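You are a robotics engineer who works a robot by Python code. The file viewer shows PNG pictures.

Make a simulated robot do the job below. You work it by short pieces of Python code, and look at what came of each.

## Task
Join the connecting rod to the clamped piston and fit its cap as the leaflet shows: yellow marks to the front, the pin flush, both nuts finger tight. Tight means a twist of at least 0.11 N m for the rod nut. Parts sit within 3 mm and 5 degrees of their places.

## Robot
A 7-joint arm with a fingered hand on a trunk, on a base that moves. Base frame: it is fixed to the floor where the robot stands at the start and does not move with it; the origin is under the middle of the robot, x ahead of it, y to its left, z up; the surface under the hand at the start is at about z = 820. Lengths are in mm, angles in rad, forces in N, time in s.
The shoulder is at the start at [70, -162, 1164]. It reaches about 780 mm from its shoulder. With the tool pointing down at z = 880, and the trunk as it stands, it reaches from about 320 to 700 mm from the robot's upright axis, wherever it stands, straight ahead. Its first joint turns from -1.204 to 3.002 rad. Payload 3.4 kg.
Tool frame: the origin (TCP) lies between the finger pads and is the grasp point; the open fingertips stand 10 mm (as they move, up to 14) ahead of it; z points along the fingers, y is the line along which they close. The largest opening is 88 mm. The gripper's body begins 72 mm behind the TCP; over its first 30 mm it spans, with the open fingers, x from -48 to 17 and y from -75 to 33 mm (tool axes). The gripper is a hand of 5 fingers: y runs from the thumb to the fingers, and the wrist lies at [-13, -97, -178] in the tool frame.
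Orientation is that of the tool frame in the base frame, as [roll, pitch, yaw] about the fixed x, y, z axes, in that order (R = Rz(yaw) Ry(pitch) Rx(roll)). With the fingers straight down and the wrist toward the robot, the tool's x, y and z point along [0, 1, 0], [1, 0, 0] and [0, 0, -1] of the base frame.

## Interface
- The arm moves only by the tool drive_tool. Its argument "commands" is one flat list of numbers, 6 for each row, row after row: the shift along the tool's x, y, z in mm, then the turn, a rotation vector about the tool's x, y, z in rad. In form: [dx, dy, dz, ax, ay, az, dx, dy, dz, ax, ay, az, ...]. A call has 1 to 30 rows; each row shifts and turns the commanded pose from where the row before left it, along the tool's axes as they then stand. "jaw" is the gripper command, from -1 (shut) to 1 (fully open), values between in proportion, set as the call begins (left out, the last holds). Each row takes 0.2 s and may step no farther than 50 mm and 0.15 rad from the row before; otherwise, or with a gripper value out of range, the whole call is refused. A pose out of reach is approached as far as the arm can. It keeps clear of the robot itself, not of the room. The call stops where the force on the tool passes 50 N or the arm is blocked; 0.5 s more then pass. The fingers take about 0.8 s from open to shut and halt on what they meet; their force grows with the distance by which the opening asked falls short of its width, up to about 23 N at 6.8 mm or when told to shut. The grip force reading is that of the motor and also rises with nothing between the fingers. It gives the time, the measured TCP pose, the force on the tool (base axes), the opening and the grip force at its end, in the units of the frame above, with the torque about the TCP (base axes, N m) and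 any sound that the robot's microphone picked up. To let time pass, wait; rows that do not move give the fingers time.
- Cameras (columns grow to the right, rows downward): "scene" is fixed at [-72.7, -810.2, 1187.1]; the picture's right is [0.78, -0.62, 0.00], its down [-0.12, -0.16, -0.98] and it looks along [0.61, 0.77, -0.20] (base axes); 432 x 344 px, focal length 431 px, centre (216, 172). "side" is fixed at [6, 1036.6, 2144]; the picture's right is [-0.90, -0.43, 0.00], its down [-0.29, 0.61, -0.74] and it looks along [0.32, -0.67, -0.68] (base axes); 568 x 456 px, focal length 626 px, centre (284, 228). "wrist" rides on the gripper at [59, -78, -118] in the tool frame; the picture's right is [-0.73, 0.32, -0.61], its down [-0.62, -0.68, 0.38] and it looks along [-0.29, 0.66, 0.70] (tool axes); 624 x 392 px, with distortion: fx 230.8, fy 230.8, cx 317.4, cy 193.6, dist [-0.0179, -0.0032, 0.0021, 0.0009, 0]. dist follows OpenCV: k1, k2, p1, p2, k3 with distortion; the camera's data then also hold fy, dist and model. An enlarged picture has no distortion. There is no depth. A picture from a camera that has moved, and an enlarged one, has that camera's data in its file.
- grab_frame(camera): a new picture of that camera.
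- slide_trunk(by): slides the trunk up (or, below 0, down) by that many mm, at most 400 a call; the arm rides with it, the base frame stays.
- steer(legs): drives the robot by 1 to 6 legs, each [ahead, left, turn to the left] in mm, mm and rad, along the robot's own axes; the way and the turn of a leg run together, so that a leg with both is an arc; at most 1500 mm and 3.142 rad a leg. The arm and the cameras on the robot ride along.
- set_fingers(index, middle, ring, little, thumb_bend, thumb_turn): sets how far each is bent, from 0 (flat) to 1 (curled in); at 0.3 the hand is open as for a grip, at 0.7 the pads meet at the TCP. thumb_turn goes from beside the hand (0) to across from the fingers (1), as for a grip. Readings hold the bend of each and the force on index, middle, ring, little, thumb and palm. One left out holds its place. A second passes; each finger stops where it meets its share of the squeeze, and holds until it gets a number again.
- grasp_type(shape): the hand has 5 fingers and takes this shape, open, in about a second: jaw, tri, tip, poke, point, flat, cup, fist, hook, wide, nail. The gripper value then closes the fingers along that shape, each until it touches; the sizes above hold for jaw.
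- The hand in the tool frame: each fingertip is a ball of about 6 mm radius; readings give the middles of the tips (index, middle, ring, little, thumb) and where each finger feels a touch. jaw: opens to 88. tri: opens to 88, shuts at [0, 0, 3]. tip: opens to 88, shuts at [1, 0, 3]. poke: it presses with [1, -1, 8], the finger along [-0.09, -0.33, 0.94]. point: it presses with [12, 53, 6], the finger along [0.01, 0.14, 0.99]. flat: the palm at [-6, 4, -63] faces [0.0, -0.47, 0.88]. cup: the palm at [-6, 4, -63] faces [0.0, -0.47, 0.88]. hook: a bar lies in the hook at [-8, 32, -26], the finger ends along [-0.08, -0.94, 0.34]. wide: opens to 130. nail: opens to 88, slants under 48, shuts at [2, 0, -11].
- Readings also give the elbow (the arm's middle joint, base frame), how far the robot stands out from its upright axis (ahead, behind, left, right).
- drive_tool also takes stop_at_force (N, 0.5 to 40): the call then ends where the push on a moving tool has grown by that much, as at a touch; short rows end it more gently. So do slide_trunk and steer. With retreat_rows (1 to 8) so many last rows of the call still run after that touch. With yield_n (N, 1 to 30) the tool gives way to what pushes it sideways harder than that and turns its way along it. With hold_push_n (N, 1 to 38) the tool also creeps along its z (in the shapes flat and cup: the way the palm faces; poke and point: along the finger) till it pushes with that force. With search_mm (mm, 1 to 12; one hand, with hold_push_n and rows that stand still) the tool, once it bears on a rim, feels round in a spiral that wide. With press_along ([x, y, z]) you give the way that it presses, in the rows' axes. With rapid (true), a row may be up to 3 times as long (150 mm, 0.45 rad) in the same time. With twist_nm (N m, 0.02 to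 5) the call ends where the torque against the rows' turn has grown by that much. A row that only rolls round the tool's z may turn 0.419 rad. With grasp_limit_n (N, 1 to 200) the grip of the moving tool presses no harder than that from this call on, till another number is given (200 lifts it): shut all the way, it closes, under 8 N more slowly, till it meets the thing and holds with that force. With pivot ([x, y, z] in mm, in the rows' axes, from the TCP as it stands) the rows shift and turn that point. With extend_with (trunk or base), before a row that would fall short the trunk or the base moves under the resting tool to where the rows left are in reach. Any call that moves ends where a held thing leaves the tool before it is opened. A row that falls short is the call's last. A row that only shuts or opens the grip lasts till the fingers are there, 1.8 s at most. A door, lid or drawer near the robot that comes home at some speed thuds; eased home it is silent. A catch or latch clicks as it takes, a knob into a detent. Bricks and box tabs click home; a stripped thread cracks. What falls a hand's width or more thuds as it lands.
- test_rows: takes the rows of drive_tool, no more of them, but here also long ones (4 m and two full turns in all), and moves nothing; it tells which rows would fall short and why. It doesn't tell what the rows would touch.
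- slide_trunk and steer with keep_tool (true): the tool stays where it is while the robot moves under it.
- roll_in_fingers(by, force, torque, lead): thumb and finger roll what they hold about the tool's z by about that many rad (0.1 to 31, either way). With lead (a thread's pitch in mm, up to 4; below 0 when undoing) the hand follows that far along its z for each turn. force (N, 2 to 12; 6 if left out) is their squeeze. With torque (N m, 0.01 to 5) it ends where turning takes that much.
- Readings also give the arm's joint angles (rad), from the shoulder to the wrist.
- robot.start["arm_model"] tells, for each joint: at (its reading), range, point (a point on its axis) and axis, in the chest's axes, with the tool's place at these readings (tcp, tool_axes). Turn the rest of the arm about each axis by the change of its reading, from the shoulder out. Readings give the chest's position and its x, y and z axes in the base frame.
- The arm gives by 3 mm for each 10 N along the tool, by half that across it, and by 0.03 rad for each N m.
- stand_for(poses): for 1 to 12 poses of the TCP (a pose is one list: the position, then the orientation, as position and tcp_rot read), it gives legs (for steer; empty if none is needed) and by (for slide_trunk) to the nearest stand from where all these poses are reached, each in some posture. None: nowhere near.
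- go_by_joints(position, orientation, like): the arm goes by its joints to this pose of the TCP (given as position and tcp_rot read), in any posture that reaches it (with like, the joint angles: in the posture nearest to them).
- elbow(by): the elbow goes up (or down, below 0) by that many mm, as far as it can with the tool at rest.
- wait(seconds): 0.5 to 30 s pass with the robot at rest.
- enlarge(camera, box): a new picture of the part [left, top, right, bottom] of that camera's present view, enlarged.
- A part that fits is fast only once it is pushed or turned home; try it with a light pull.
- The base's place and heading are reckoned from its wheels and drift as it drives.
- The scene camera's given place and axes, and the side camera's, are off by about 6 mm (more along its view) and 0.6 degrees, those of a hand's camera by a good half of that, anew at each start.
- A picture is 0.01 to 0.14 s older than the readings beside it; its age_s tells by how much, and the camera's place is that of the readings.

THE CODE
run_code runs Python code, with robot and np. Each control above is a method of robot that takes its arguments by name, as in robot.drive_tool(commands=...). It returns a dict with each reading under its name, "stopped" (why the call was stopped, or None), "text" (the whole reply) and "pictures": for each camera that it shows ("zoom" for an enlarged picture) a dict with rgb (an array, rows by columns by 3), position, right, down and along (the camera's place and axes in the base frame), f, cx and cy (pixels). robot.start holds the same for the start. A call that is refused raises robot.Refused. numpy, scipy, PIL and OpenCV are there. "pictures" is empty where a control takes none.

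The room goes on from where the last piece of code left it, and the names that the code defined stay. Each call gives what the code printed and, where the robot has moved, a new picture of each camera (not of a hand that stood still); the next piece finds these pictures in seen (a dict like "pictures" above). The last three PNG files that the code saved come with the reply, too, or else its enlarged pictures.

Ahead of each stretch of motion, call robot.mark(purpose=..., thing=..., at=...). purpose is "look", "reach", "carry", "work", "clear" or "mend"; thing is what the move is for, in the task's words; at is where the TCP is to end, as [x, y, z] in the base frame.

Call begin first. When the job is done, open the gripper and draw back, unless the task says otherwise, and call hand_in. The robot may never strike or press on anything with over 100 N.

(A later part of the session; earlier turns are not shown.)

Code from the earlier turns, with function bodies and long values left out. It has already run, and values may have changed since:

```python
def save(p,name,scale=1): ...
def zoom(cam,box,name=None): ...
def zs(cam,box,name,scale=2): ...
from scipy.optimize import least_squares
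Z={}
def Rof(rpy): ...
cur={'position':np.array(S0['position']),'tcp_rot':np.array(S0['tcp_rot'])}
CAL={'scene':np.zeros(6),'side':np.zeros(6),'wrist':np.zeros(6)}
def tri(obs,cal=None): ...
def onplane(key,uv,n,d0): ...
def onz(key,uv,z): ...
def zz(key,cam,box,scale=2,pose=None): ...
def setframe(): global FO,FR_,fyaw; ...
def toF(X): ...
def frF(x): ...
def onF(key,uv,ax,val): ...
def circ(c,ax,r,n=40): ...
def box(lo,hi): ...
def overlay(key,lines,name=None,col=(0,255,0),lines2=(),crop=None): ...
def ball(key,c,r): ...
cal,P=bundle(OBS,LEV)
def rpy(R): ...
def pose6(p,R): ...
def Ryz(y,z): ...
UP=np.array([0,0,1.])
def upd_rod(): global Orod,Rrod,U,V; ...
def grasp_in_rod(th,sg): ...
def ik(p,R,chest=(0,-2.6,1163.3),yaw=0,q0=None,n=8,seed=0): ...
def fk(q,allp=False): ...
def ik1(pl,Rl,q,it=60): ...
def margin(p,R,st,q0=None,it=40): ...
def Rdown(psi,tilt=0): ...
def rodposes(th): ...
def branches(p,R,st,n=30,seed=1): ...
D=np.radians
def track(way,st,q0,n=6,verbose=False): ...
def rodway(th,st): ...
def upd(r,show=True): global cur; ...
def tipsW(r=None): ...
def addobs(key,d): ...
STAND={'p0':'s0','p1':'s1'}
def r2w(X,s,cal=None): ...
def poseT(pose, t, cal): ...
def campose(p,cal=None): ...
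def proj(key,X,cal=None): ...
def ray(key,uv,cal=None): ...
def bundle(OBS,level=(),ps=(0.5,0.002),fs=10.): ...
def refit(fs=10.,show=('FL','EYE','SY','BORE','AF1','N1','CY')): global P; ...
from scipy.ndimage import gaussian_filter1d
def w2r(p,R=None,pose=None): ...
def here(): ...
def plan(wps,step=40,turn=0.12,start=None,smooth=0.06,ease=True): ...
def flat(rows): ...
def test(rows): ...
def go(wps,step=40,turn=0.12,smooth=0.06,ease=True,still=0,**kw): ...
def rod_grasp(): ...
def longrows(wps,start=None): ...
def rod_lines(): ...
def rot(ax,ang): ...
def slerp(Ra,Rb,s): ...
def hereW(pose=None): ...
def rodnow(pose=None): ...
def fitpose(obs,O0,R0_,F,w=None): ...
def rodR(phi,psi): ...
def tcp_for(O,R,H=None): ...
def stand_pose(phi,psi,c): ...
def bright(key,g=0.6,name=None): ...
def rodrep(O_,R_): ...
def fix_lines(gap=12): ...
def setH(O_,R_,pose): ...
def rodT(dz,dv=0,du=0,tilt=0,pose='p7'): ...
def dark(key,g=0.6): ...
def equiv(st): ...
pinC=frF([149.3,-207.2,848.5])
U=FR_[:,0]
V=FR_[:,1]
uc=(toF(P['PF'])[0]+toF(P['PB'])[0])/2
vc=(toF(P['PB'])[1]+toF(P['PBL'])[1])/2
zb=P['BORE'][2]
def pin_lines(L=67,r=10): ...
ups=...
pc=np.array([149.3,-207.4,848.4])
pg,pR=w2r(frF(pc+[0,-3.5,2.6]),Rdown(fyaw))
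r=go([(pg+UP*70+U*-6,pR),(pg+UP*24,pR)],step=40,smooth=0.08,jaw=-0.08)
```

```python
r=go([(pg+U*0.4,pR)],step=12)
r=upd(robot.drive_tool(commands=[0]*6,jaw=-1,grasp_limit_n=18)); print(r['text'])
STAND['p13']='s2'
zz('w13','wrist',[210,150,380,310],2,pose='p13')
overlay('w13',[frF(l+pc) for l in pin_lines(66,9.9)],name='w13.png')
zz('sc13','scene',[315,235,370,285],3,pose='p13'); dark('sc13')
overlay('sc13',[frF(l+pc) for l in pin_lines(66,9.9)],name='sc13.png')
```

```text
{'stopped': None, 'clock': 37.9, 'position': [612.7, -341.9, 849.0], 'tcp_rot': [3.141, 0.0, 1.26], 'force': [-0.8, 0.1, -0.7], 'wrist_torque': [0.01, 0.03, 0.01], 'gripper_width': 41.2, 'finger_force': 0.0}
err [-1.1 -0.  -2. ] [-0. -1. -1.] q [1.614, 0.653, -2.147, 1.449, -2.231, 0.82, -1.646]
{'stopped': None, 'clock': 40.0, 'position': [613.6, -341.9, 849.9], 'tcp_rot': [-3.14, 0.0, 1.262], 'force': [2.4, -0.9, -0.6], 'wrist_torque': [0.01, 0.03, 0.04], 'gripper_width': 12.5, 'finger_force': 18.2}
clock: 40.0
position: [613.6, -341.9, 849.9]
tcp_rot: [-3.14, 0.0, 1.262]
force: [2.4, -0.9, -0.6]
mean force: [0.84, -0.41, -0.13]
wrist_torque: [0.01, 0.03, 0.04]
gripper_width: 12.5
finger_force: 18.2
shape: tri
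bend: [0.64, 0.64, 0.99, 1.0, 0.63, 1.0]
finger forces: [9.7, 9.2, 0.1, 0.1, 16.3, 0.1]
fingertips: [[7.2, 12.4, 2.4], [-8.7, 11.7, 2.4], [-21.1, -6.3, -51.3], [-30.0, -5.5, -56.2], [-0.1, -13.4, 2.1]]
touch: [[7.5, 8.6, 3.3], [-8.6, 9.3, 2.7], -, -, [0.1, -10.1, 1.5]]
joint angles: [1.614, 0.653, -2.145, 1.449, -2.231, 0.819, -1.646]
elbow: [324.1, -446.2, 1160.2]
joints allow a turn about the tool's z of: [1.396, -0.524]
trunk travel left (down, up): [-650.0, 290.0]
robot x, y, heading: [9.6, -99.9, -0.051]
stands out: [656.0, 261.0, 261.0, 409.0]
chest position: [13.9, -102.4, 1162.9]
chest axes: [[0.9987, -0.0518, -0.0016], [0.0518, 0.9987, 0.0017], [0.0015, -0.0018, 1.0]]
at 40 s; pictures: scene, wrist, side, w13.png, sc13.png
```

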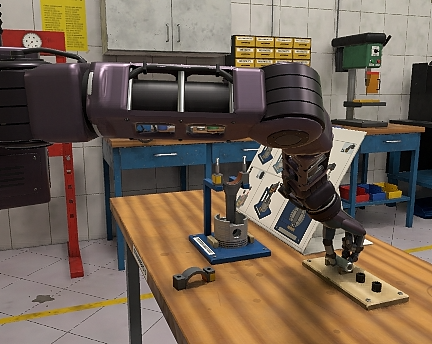

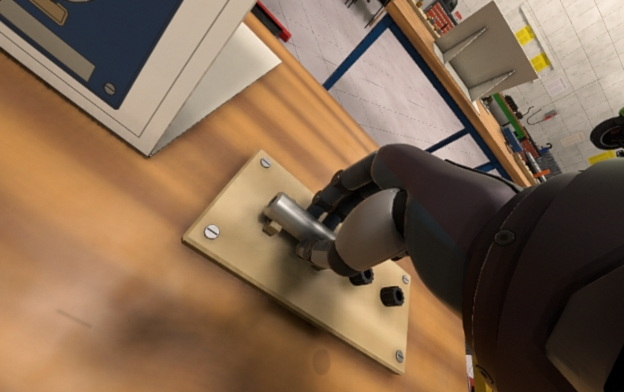

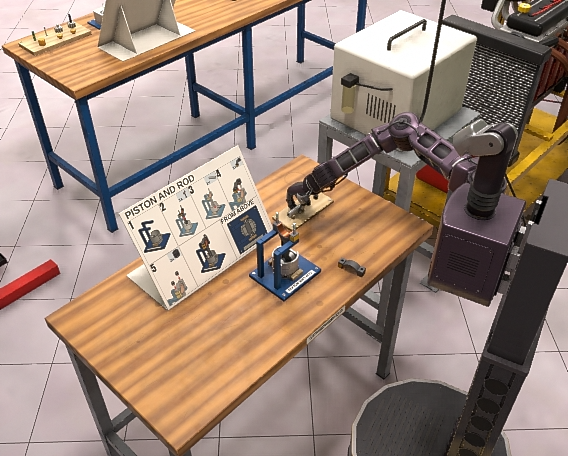

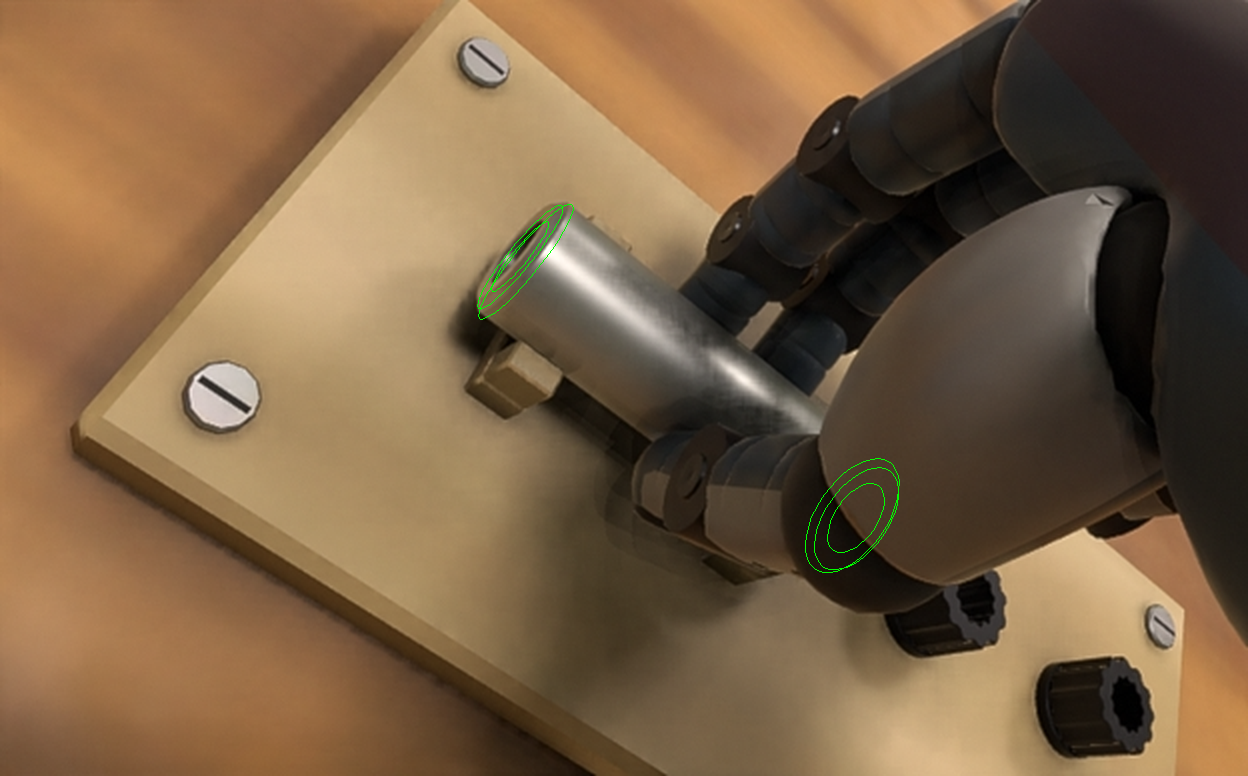

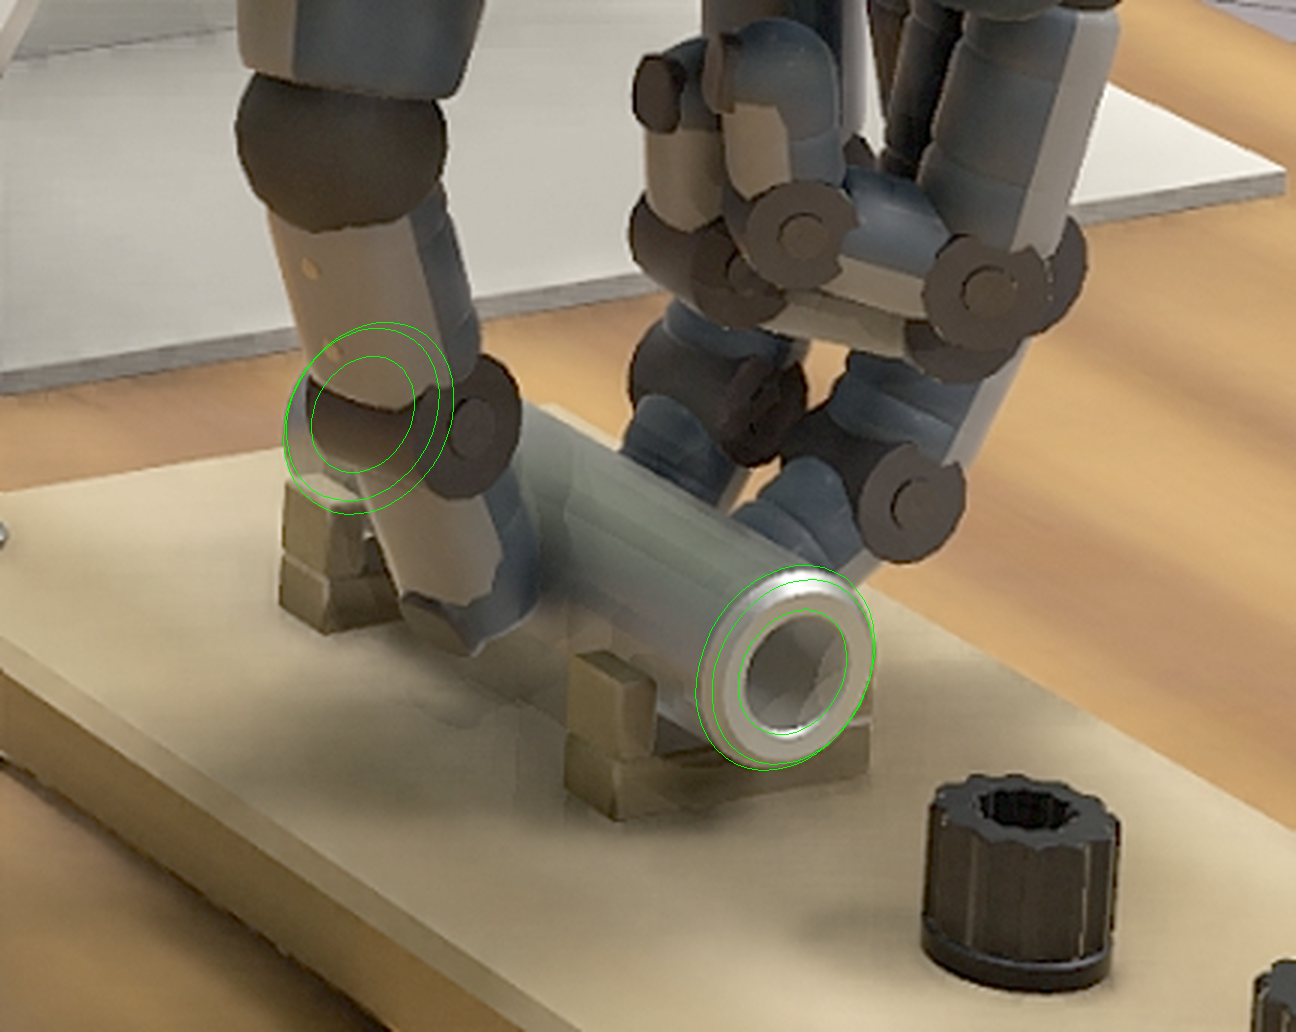

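```python
p,R=hereW(); Hpin=(R.T@(frF(pc)-p),R.T@FR_); print(Hpin)
vface=vc-33.9
def pinT(depth,du=0,dz=0,H=None,pose=None):
    return w2r(*tcp_for(frF([uc+du,vface+depth-33,zb+dz]),FR_,H or Hpin),pose=pose)
robot.mark(purpose='carry',thing='piston pin',at=[float(x) for x in pinT(21)[0]])
p,R=here()
way=[(p+UP*30,R),pinT(-70,du=55,dz=14),pinT(-30,du=3,dz=2),pinT(-7)]
rows,path=plan(way,step=28,smooth=0.05); test(rows)
r=go(way,step=28,smooth=0.05,still=2)
STAND['p14']='s2'
def pinnow(pose=None):
    p,R=hereW(pose); return p+R@Hpin[0],R@Hpin[1]
O_,R_=pinnow()
zz('w14','wrist',[150,110,380,310],2,pose='p14')
zz('sc14','scene',[212,200,272,258],3,pose='p14'); dark('sc14')
zz('sd14','side',[272,215,332,275],2,pose='p14'); dark('sd14',0.8)
for k in('w14','sc14','sd14'): overlay(k,[l@R_.T+O_ for l in pin_lines(66,9.9)],lines2=[frF(circ((uc,vface,zb),(0,1,0),11))],name=k+'.png')
k='w14';print({n:proj(k,P[n]).round(0).tolist() for n in P if np.all(proj(k,P[n])>0) and np.all(proj(k,P[n])<[1248,776])})
```

```text
(array([ 3.589, -0.225,  1.49 ]), array([[-0.001,  1.   ,  0.   ],
       [ 1.   ,  0.001, -0.002],
       [-0.002,  0.   , -1.   ]]))
11 rows: every row is in reach
fingertips at the last pose, as now bent (base frame): [[529.0, -173.0, 868.0], [524.0, -188.0, 868.0], [503.0, -194.0, 922.0], [501.0, -203.0, 927.0], [503.0, -172.0, 869.0]]
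{'stopped': None, 'clock': 42.8, 'position': [516.7, -175.5, 870.1], 'tcp_rot': [-3.134, -0.003, 1.261], 'force': [-0.4, 0.4, -1.5], 'wrist_torque': [0.03, -0.01, -0.01], 'gripper_width': 12.5, 'finger_force': 17.8}
err [ 1.1 -0.1 -0.1] [ 5.  5. -1.] q [1.682, 0.403, -2.121, 1.902, -2.304, 1.262, -1.119]
{'BR': [766.0, 308.0], 'T1': [1035.0, 361.0], 'T2': [1067.0, 229.0], 'PF': [646.0, 347.0], 'PB': [745.0, 193.0], 'PFl': [618.0, 378.0], 'PBl': [719.0, 229.0], 'BORE': [620.0, 336.0]}
at 43 s; pictures: scene, wrist, side, w14.png, sc14.png, sd14.png
```

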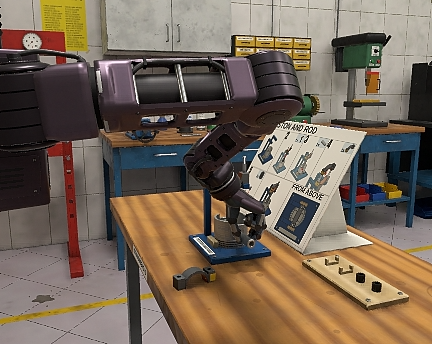

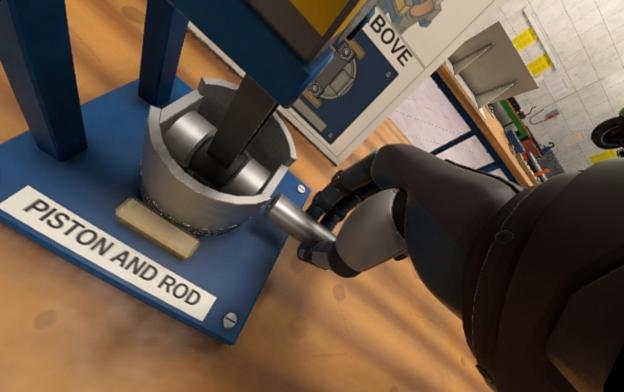

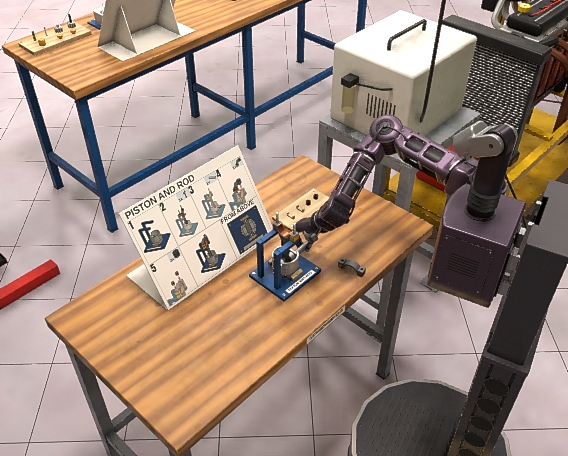

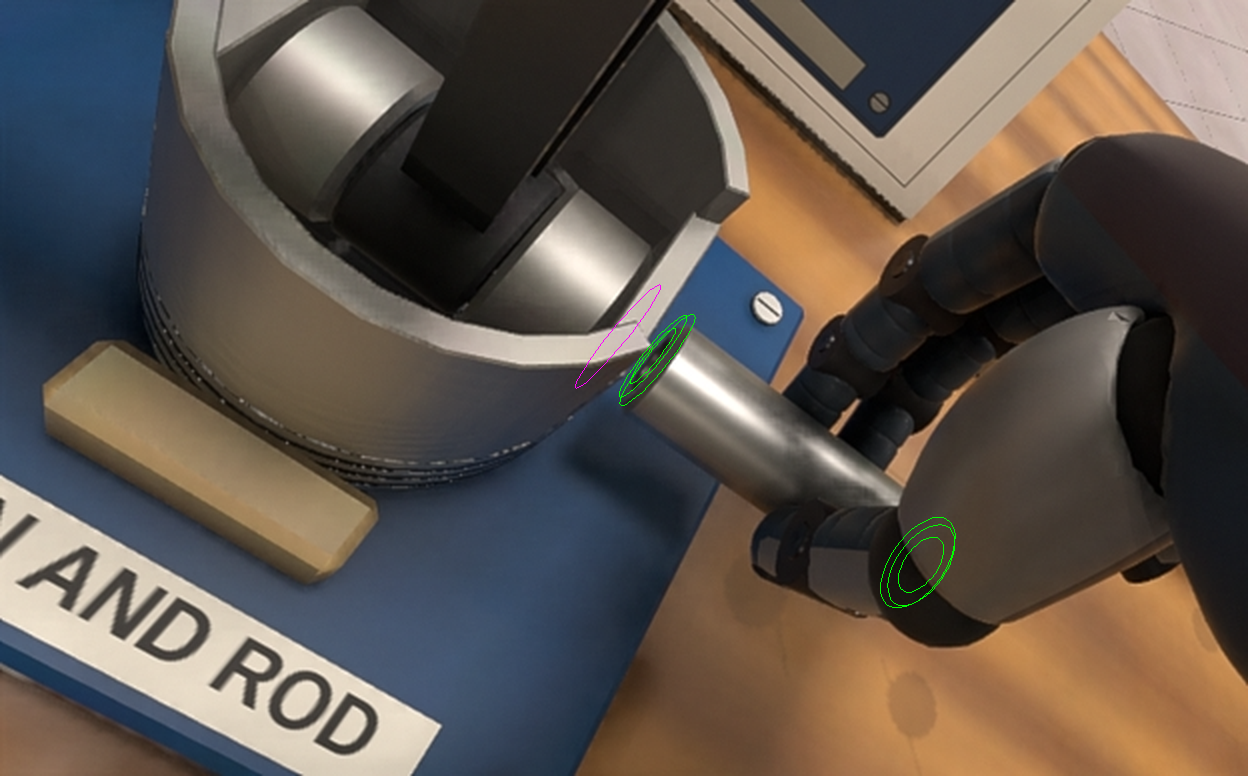

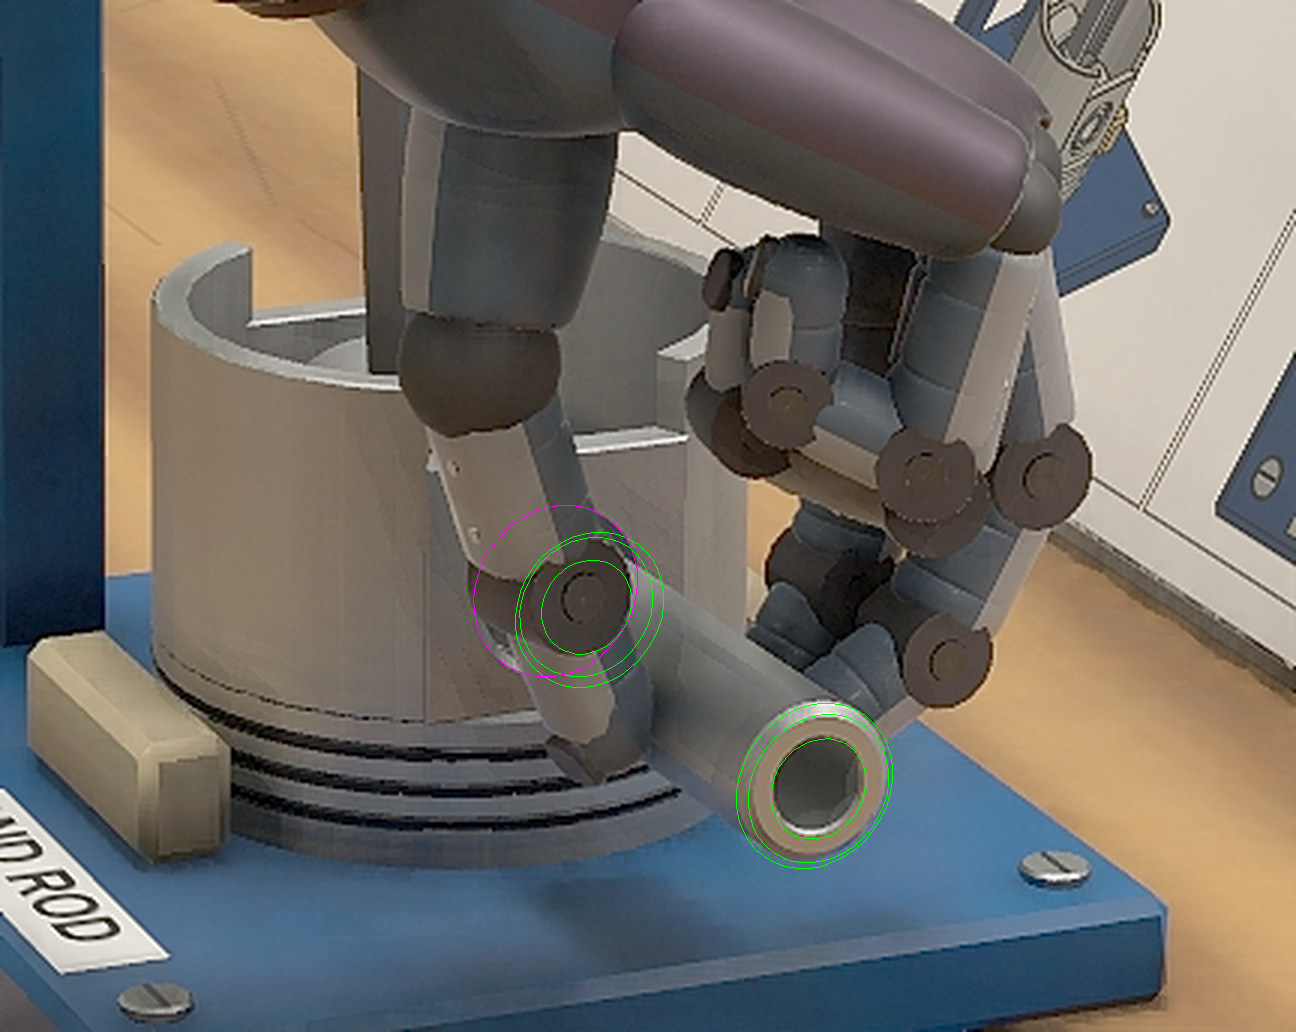

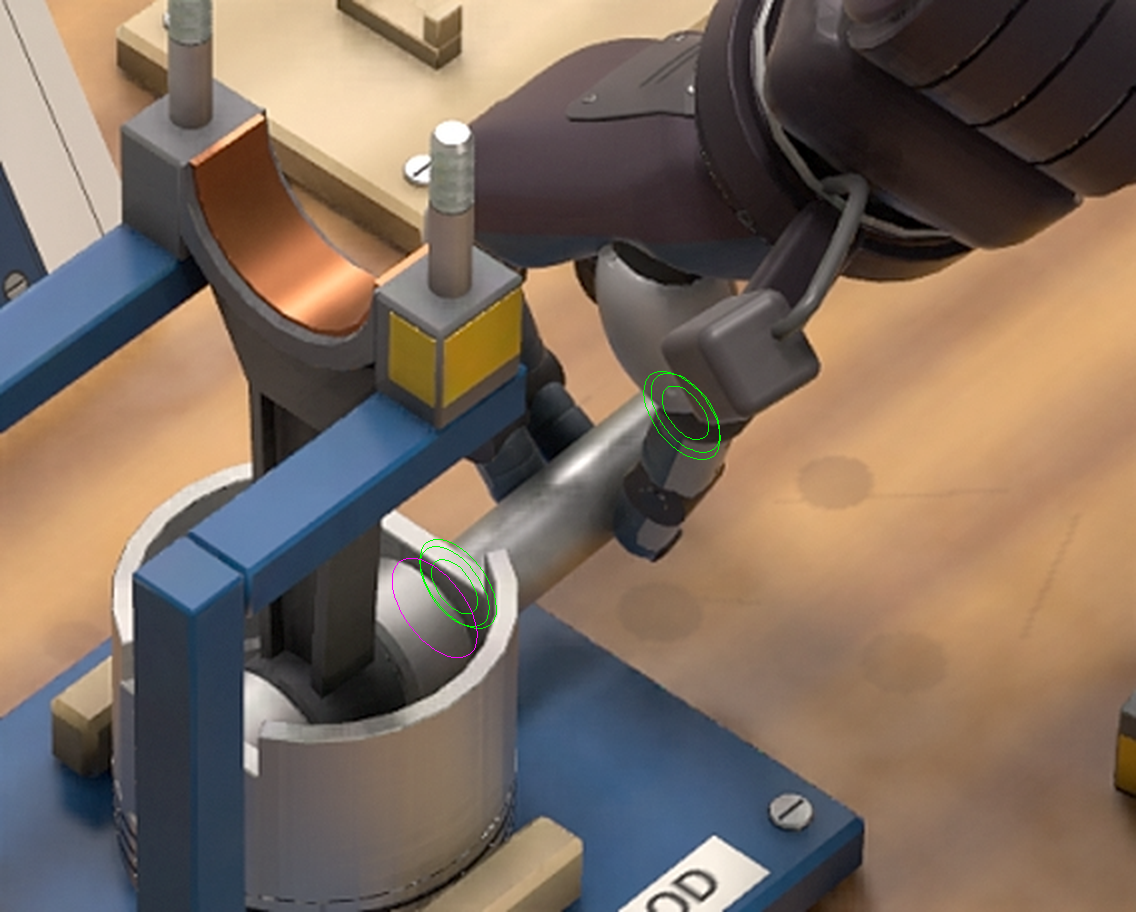

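```python
from scipy.ndimage import map_coordinates, gaussian_filter
def snap(key,uv,n,rng=7):
    p=Z[key]; s=p['scale']; a=np.asarray(p['rgb']).astype(float); n=np.array(n,float);n/=np.linalg.norm(n); t=np.array([-n[1],n[0]])
    ds=np.arange(-rng,rng+.01,.25); prof=0
    for k in range(-6,7,2):
        pts=(np.array(uv)+ds[:,None]*n+k*t)/s-0.5
        prof=prof+np.stack([map_coordinates(a[:,:,c],[pts[:,1],pts[:,0]],order=3,mode='nearest') for c in range(3)],1)
    g=np.linalg.norm(np.gradient(gaussian_filter1d(prof,3,axis=0),axis=0),axis=1); i=np.argmax(g)
    return np.array(uv)+ds[i]*n,ds[i],g[i]
addobs('w14',{'BR':(767,307),'PF':(649,347),'PB':(749,195),'PBl':(720,227)})
addobs('w12',{'T1':(315,383),'T2':(509,138),'T4':(1006,534),'N2':(970,591)})
addobs('w13',{'T1':(222,397),'T2':(484,62),'T4':(1160,626),'N2':(1129,706)})
refit(0.01,show=('BORE',)); U=FR_[:,0];V=FR_[:,1]
uc=(toF(P['PF'])[0]+toF(P['PB'])[0])/2; vc=(toF(P['PB'])[1]+toF(P['PBL'])[1])/2; zb=P['BORE'][2]; vface=vc-33.9; print(uc,vc,zb)
ed_=[]
for k,n,l in [('w14',(0.62,-0.78),[(705,335),(740,362),(770,386),(800,410),(870,464),(645,418),(680,446),(715,474),(750,502)]),
              ('sc14',(0.55,-0.83),[(660,582),(700,607),(740,632),(670,775),(700,797),(730,818)]),
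              ('sd14',(0.6,0.8),[(480,522),(560,461),(620,415),(540,598),(570,574),(605,547)])]:
    for uv in l:
        q,d,g=snap(k,uv,n); ed_.append((k,q)); print(k,uv,round(d,1),round(g,1),end='; ')
def fitpin(ed_,ends,O0,R0_):
    def res(x):
        O=O0+x[:3]; d=R0_@np.array([x[3]/1000,1,x[4]/1000]); d/=np.linalg.norm(d); r=[]
        for k,uv in ed_:
            C,dd=ray(k,uv); n=np.cross(dd,d); n/=np.linalg.norm(n); r.append(abs((O-C)@n)-x[5])
        for k,uv,s in ends:
            C,dd=ray(k,uv); r+=list(np.cross(O+d*s-C,dd))
        return np.r_[r,x[:5]*[.01,.01,.01,.002,.002]]
    s=least_squares(res,[0,0,0,0,0,9.8],loss='soft_l1',f_scale=0.3); x=s.x; d=R0_@np.array([x[3]/1000,1,x[4]/1000]); d/=np.linalg.norm(d)
    print('\n',s.fun.round(1),x.round(1)); xx=np.cross(d,UP); xx/=np.linalg.norm(xx)
    return O0+x[:3],np.array([xx,d,np.cross(xx,d)]).T
O_,R_=fitpin(ed_,[('sc14',(818,785),-33),('w14',(658,362),33)],*pinnow('p14'))
print('front',toF(O_+R_[:,1]*33),'rear',toF(O_-R_[:,1]*33),'bore',uc,vface,zb)
```

```text
rms 0.4731051886792622 max 1.9622555095250371
[534.998 -94.885   0.   ] [-17.932 -17.957]
scene [-1.4  3.7  4.5] [6.7 2.9 1.3]
side [ 2.  -1.6  1. ] [ 1.6  0.7 -0.3]
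wrist [ -1.9   0.8 -10.5] [-2.5  5.8  3.1]
p0 [ 0.   0.  -0.1] [ 0.8  0.  -0.1]
p1 [0.5 0.2 0.2] [ 0.4 -0.3 -0.5]
p10 [-0.2  0.  -0.1] [0.3 1.3 0.1]
p11 [ 0.2  0.  -0.2] [ 0.1 -0.7  0.5]
p12 [-0.7  0.  -0. ] [-0.2  0.4 -0. ]
p13 [ 0.2 -0.3  0. ] [-0.5 -0.1  0.2]
p14 [ 0.1  0.2 -0. ] [-0.1  0.4 -0. ]
p2 [-0.3  0.2  0. ] [ 0.1 -0.3 -0.6]
p7 [ 0.  -0.5  0.2] [-1.6 -0.7  1.1]
s1 [0.7 0.7 0. ] [-0.   0.  -0.1]
s2 [-0.7  0.8 -0. ] [-0.   0.  -4.8]
f [ 0.  0. -0.] [ 0.  0. -0.]
BORE [ 528.1 -133.6  868.7] [  5.4 -38.9 868.7] 0.02
5.068728585500126 -4.939899284073972 868.7146810226378
w14 (705, 335) -1.0 34.3; w14 (740, 362) -0.5 41.2; w14 (770, 386) 0.0 7.5; w14 (800, 410) 1.5 29.5; w14 (870, 464) 2.2 41.6; w14 (645, 418) -2.8 12.1; w14 (680, 446) -6.0 10.4; w14 (715, 474) -3.8 14.9; w14 (750, 502) -0.8 35.2; sc14 (660, 582) 1.0 43.6; sc14 (700, 607) 0.5 6.6; sc14 (740, 632) -1.0 10.9; sc14 (670, 775) -5.2 29.2; sc14 (700, 797) -4.8 13.9; sc14 (730, 818) -4.8 10.7; sd14 (480, 522) -2.5 32.7; sd14 (560, 461) -5.5 54.3; sd14 (620, 415) -5.8 31.8; sd14 (540, 598) -0.2 33.6; sd14 (570, 574) -0.5 30.1; sd14 (605, 547) -1.8 46.2; 
 [-0.   0.  -0.   0.1  0.2 -1.  -0.   0.  -0.1 -0.1  0.1  0.1  0.  -0.  -0.1 -0.5 -0.2 -0.3  0.5  0.5  0.4 -0.  -0.1 -0.2 -0.2 -0.9  0.3 -0.  -0.   0.  -0.
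 -0.1] [ -1.2  -1.3   0.1  -4.6 -31.7   9.4]
front [  4.977 -46.815 867.711] rear [   5.107 -112.788  869.62 ] bore 5.068728585500126 -38.83989928407397 868.7146810226378
at 43 s; pictures: none, as the robot has not moved
```

```python
Hpin=setH(O_,R_,'p14'); print(Hpin)
r=go([pinT(-2,pose='p14',du=0.15)],step=5,turn=0.02,ease=False)
O_,R_=pinnow('p14'); print('front',toF(O_+R_[:,1]*33),'rear',toF(O_-R_[:,1]*33))
```

```text
(array([ 1.988, -0.985,  1.431]), array([[ 0.003,  0.999,  0.032],
       [ 1.   , -0.003, -0.008],
       [-0.008,  0.032, -0.999]]))
{'stopped': None, 'clock': 43.5, 'position': [517.4, -170.0, 871.2], 'tcp_rot': [-3.141, -0.03, 1.261], 'force': [-0.6, -0.2, -0.8], 'wrist_torque': [-0.01, 0.0, 0.05], 'gripper_width': 12.0, 'finger_force': 18.1}
err [-1.3 -0.1  1.1] [-4. -6.  2.] q [1.676, 0.403, -2.114, 1.902, -2.323, 1.253, -1.1]
front [  3.992 -41.311 869.748] rear [   4.107 -107.311  869.877]
at 44 s; pictures: scene, wrist, side
```

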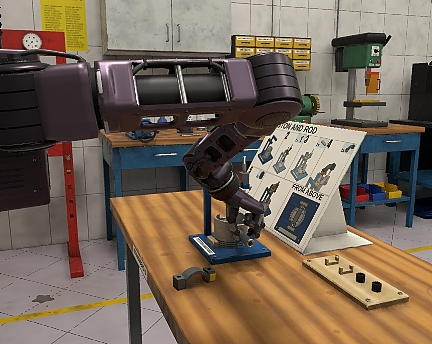

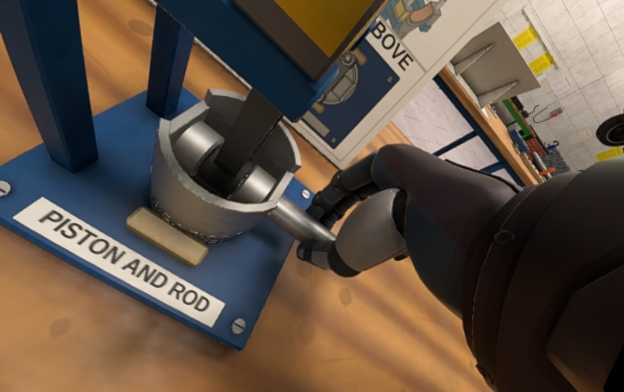

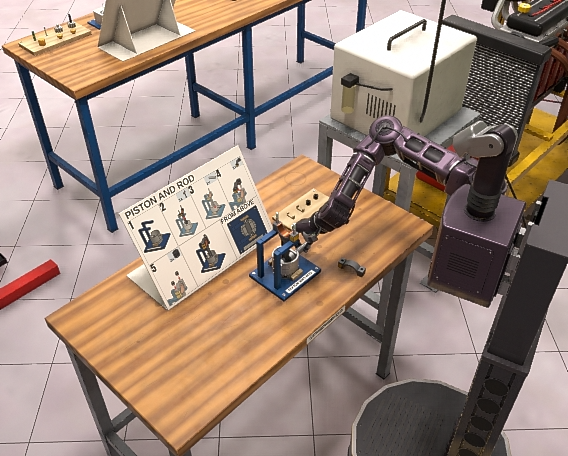

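```python
def rel(steps,**kw):
    p,R=here(); rows=[np.r_[R.T@np.array(s,float),0,0,0] for s in steps]
    r=upd(robot.drive_tool(commands=flat(rows),**kw)); print('mean',cur.get('mean force'),'ff',cur['finger forces']); return r
r=rel([U*0.8-UP*0.9+V*0.7,V*1.0,V*1.5,V*2,V*3,V*4,V*4,V*4,V*3],stop_at_force=6)
O_,R_=pinnow('p14'); print('front',toF(O_+R_[:,1]*33),'rear',toF(O_-R_[:,1]*33)); print(cur['fingertips'])
STAND['p15']='s2'; CAL['p15']=CAL['p14'].copy()
zz('w15','wrist',[180,110,380,310],2,pose='p15')
zz('sc15','scene',[212,200,272,258],3,pose='p15'); dark('sc15')
for k in('w15','sc15'): overlay(k,[l@R_.T+O_ for l in pin_lines(66,9.5)],lines2=[frF(circ((uc,vface,zb),(0,1,0),11))],name=k+'.png')
```

```text
{'stopped': None, 'clock': 45.7, 'position': [525.5, -149.2, 870.5], 'tcp_rot': [-3.141, -0.03, 1.261], 'force': [-1.7, -0.4, -0.6], 'wrist_torque': [0.0, 0.03, -0.01], 'gripper_width': 11.7, 'finger_force': 18.1}
mean None ff [9.0, 8.2, 0.1, 0.0, 17.5, 0.0]
front [  5.396 -19.034 869.048] rear [  5.511 -85.033 869.177]
[[9.3, 10.2, 3.1], [-8.0, 12.3, 2.6], [-20.4, -2.7, -55.4], [-30.9, -4.6, -58.7], [0.3, -13.9, 1.9]]
at 46 s; pictures: scene, wrist, side, w15.png, sc15.png
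```

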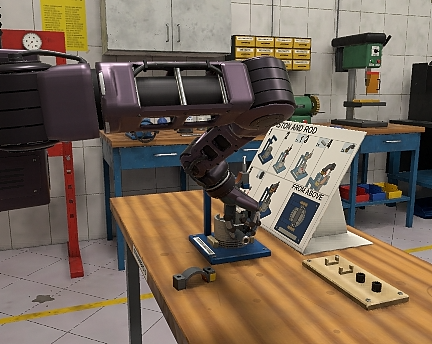

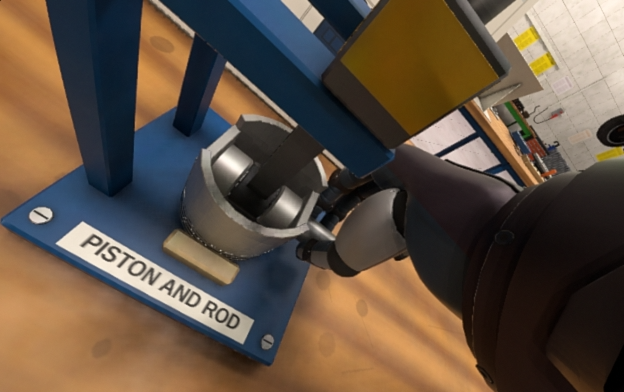

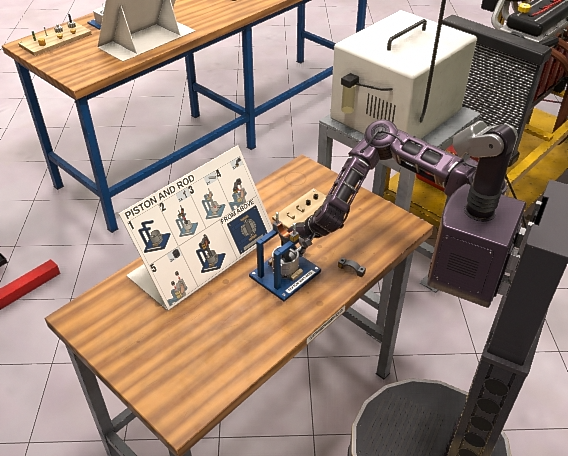

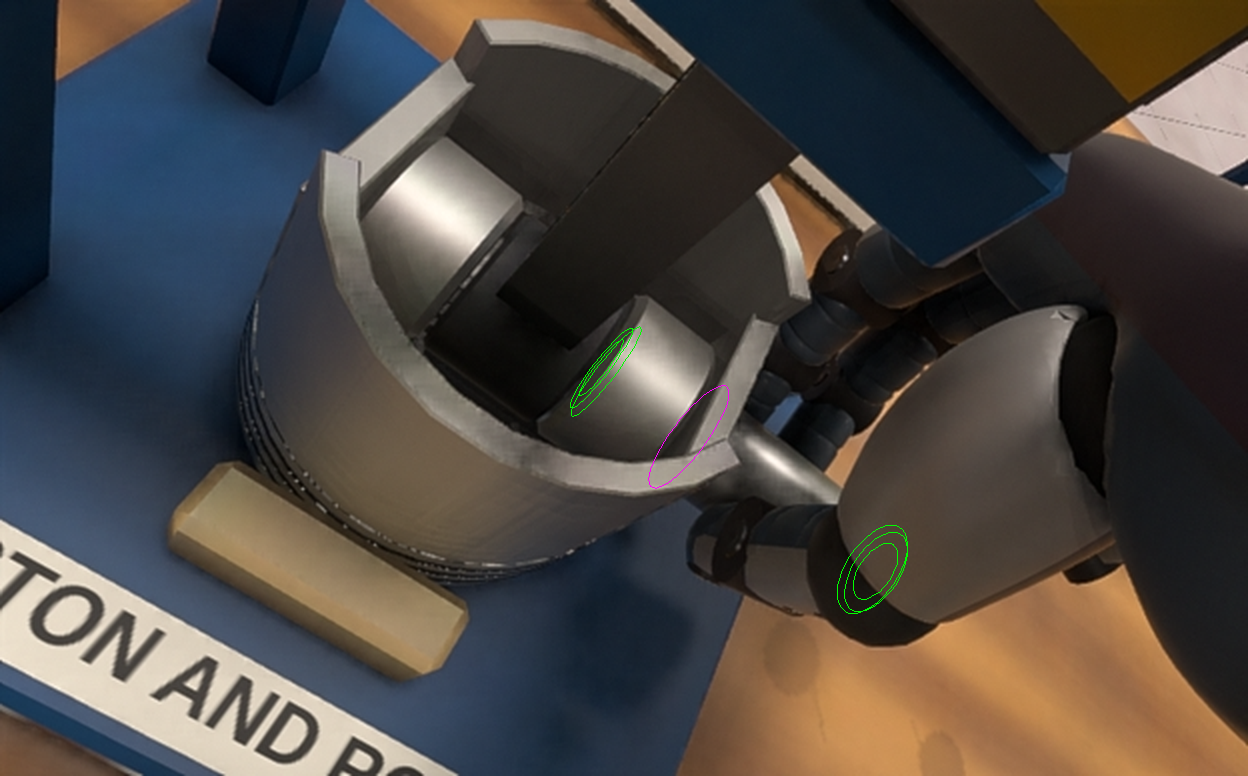

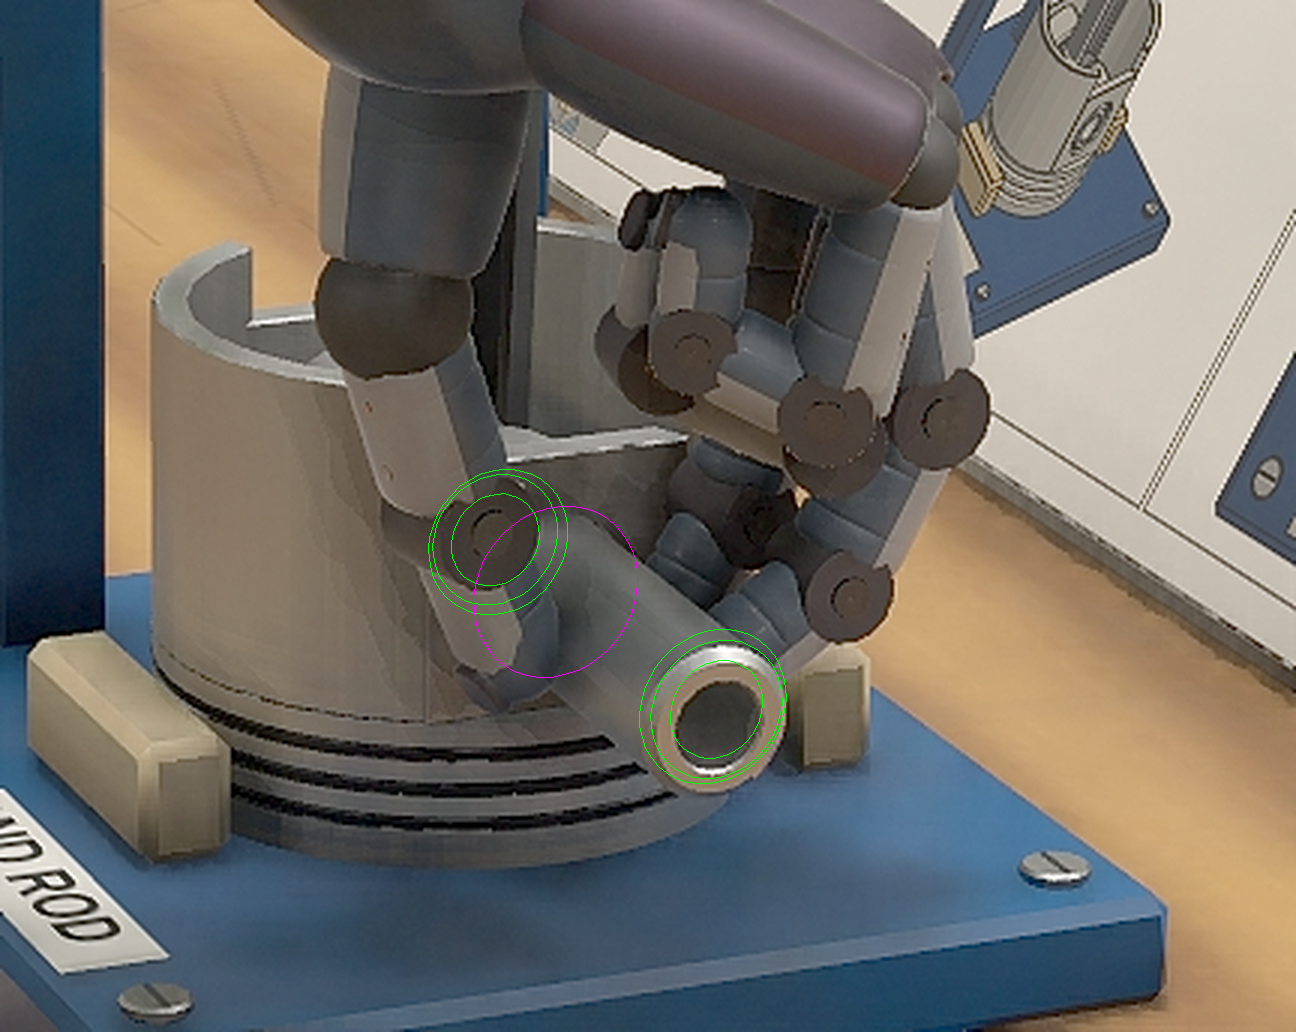

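```python
PH=D(28); Rpush=Rdown(fyaw,PH); IDX=np.array([6.6,6.0,3.0])
def pushT(v_end,du=0,dz=7.0):  # index ball touches the pin's rear face at v_end
    c=frF([uc+du,v_end-5.5,zb+dz]); return w2r(c-Rpush@IDX,Rpush,pose='p14')
p,R=here()
way=[(p-V*32+UP*1,slerp(R,pushT(0)[1],0.25)),pushT(-94,du=3.5,dz=5)]
rows,path=plan(way,step=16,turn=0.1,smooth=0.06)
r2,_=plan([pushT(-38,du=3.5,dz=6)],start=way[-1]); test(np.r_[rows,r2])
for pp,RR in path: print(toF(r2w(pp+RR@np.array([-24,15,-30]),'s2')).round(0),toF(r2w(pp+RR@np.array([6.6,23,3]),'s2')).round(0))
robot.mark(purpose='work',thing='piston pin',at=[float(x) for x in pushT(-38,du=3.5,dz=6)[0]])
r=upd(robot.drive_tool(commands=[0]*6,jaw=-0.28))
zz('sc16','scene',[212,200,272,258],3,pose='p15'); dark('sc16')
overlay('sc16',[frF(l+[uc,vface+20-33,zb]) for l in pin_lines(66,9.5)],name='sc16.png')
```

```text
12 rows: every row is in reach
fingertips at the last pose, as now bent (base frame): [[536.0, -138.0, 875.0], [532.0, -153.0, 867.0], [506.0, -185.0, 912.0], [502.0, -195.0, 911.0], [510.0, -139.0, 872.0]]
[ 21. -79. 900.] [ 29. -48. 868.]
[ 21. -86. 899.] [ 29. -53. 868.]
[ 21. -97. 899.] [ 29. -64. 869.]
[  21. -112.  898.] [ 29. -77. 869.]
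[  20. -121.  896.] [ 28. -84. 870.]
[  19. -129.  893.] [ 27. -89. 872.]
[  18. -136.  891.] [ 26. -95. 873.]
[  18. -140.  889.] [ 26. -98. 873.]
[  18. -142.  888.] [  26. -100.  874.]
{'stopped': None, 'clock': 47.1, 'position': [524.5, -149.7, 869.3], 'tcp_rot': [-3.141, -0.03, 1.261], 'force': [0.6, -0.4, 0.1], 'wrist_torque': [0.0, 0.03, -0.02], 'gripper_width': 31.3, 'finger_force': 0.1}
at 47 s; pictures: scene, wrist, side, sc16.png
```

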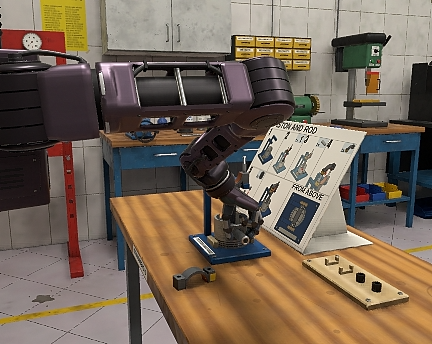

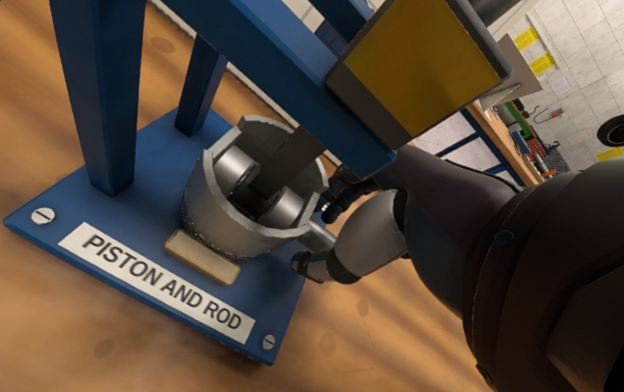

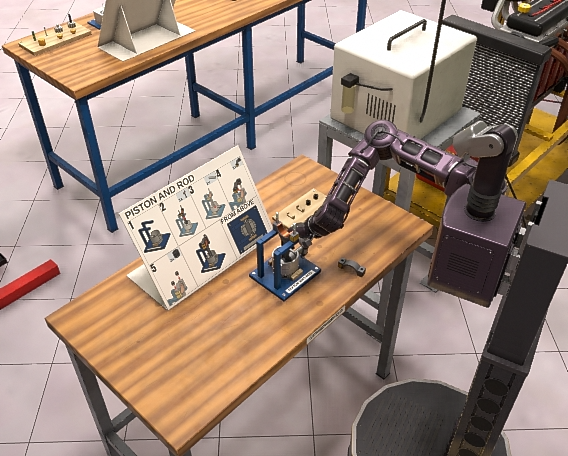

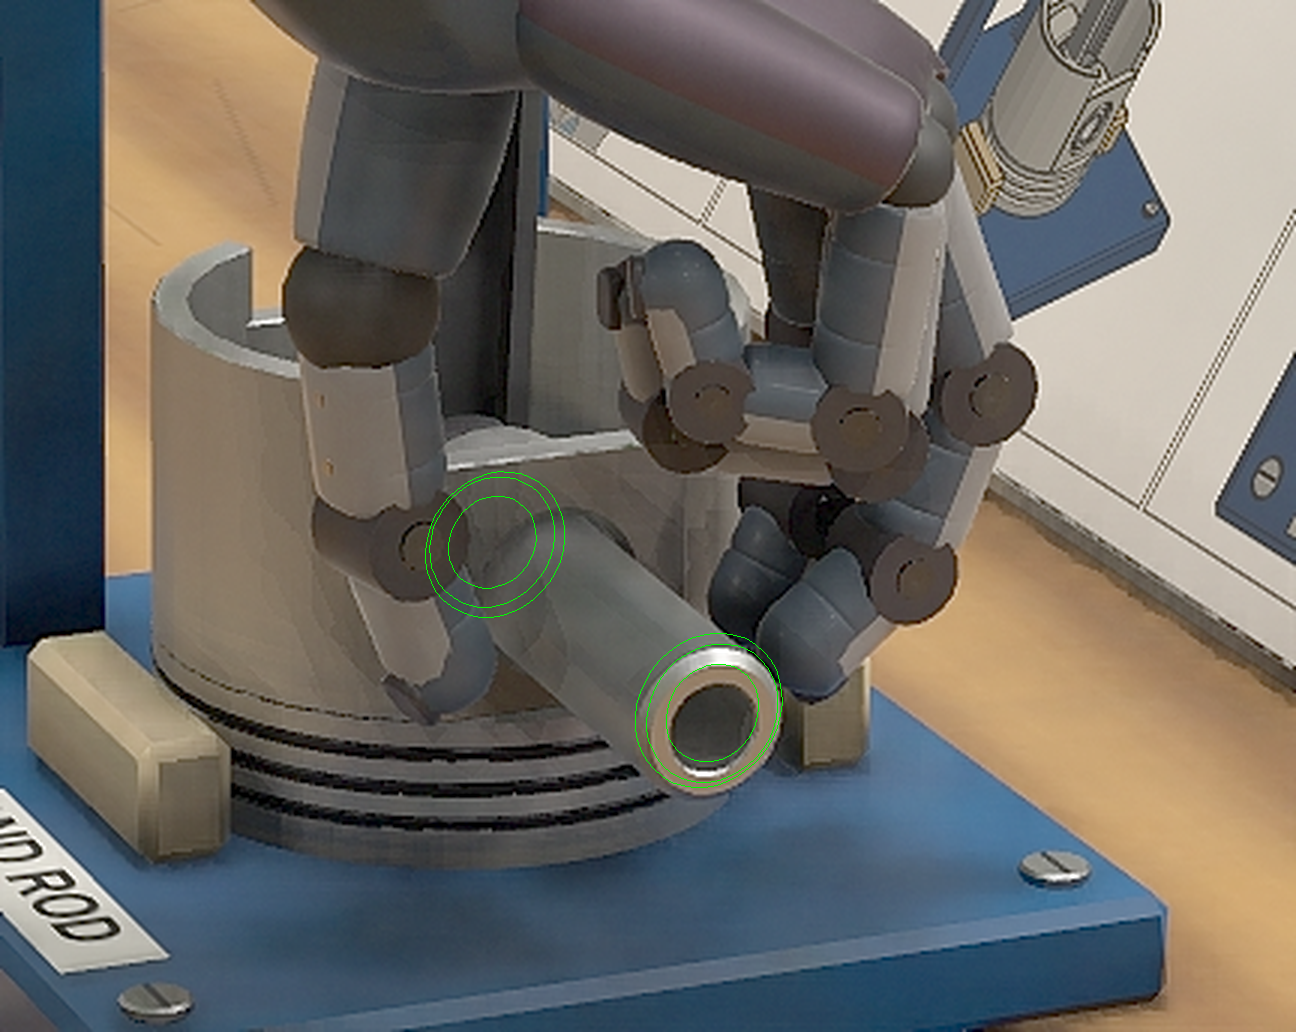

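```python
p,R=here()
way=[(p-V*32+UP*1,slerp(R,pushT(0)[1],0.25)),pushT(-93,du=4.0,dz=4.5)]
r=go(way,step=16,turn=0.1,smooth=0.06)
r=rel([V*1.5,V*1.5],jaw=-1); print(cur['fingertips'])
def tipsF(pose='p14'):
    p,R=hereW(pose); return toF(p+np.array(cur['fingertips'])@R.T)
print(tipsF()-[uc,0,zb])
STAND['p17']='s2'; CAL['p17']=CAL['p14'].copy()
zz('w17','wrist',[180,110,380,310],2,pose='p17')
overlay('w17',[frF(l+[uc,vface+20-33,zb-1]) for l in pin_lines(66,9.5)],lines2=[frF(circ((uc,vface,zb),(0,1,0),11))],name='w17.png')
zz('sd17','side',[280,225,335,275],2,pose='p17'); dark('sd17',0.8)
overlay('sd17',[frF(l+[uc,vface+20-33,zb-1]) for l in pin_lines(66,9.5)],lines2=[ball('sd17',frF(t),5.5) for t in tipsF()[[0,1,4]]],name='sd17.png')
```

```text
{'stopped': None, 'clock': 49.8, 'position': [508.7, -196.6, 871.4], 'tcp_rot': [-3.138, -0.49, 1.259], 'force': [0.6, 0.1, 0.6], 'wrist_torque': [0.0, -0.02, -0.01], 'gripper_width': 31.3, 'finger_force': 0.0}
err [ 2.1  0.8 -1.4] [ 2.  3. -2.] q [1.545, 0.777, -2.059, 2.077, -2.742, 0.92, -0.867]
{'stopped': None, 'clock': 50.8, 'position': [507.0, -192.6, 873.5], 'tcp_rot': [-3.138, -0.49, 1.259], 'force': [0.1, 0.0, 0.6], 'wrist_torque': [0.02, -0.02, 0.02], 'gripper_width': 4.9, 'finger_force': 0.1}
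mean None ff [0.0, 0.0, 0.1, 0.0, 0.0, 0.0]
[[7.6, 7.6, 3.5], [-7.9, 7.6, 5.2], [-20.8, -6.4, -46.0], [-29.6, -7.3, -51.4], [0.3, -12.4, 3.6]]
[[   4.531  -92.692    5.229]
 [   4.478 -105.57    -3.563]
 [  -9.447 -141.016   35.598]
 [ -10.362 -151.32    36.226]
 [ -15.492  -99.052    1.776]]
at 51 s; pictures: scene, wrist, side, w17.png, sd17.png
```

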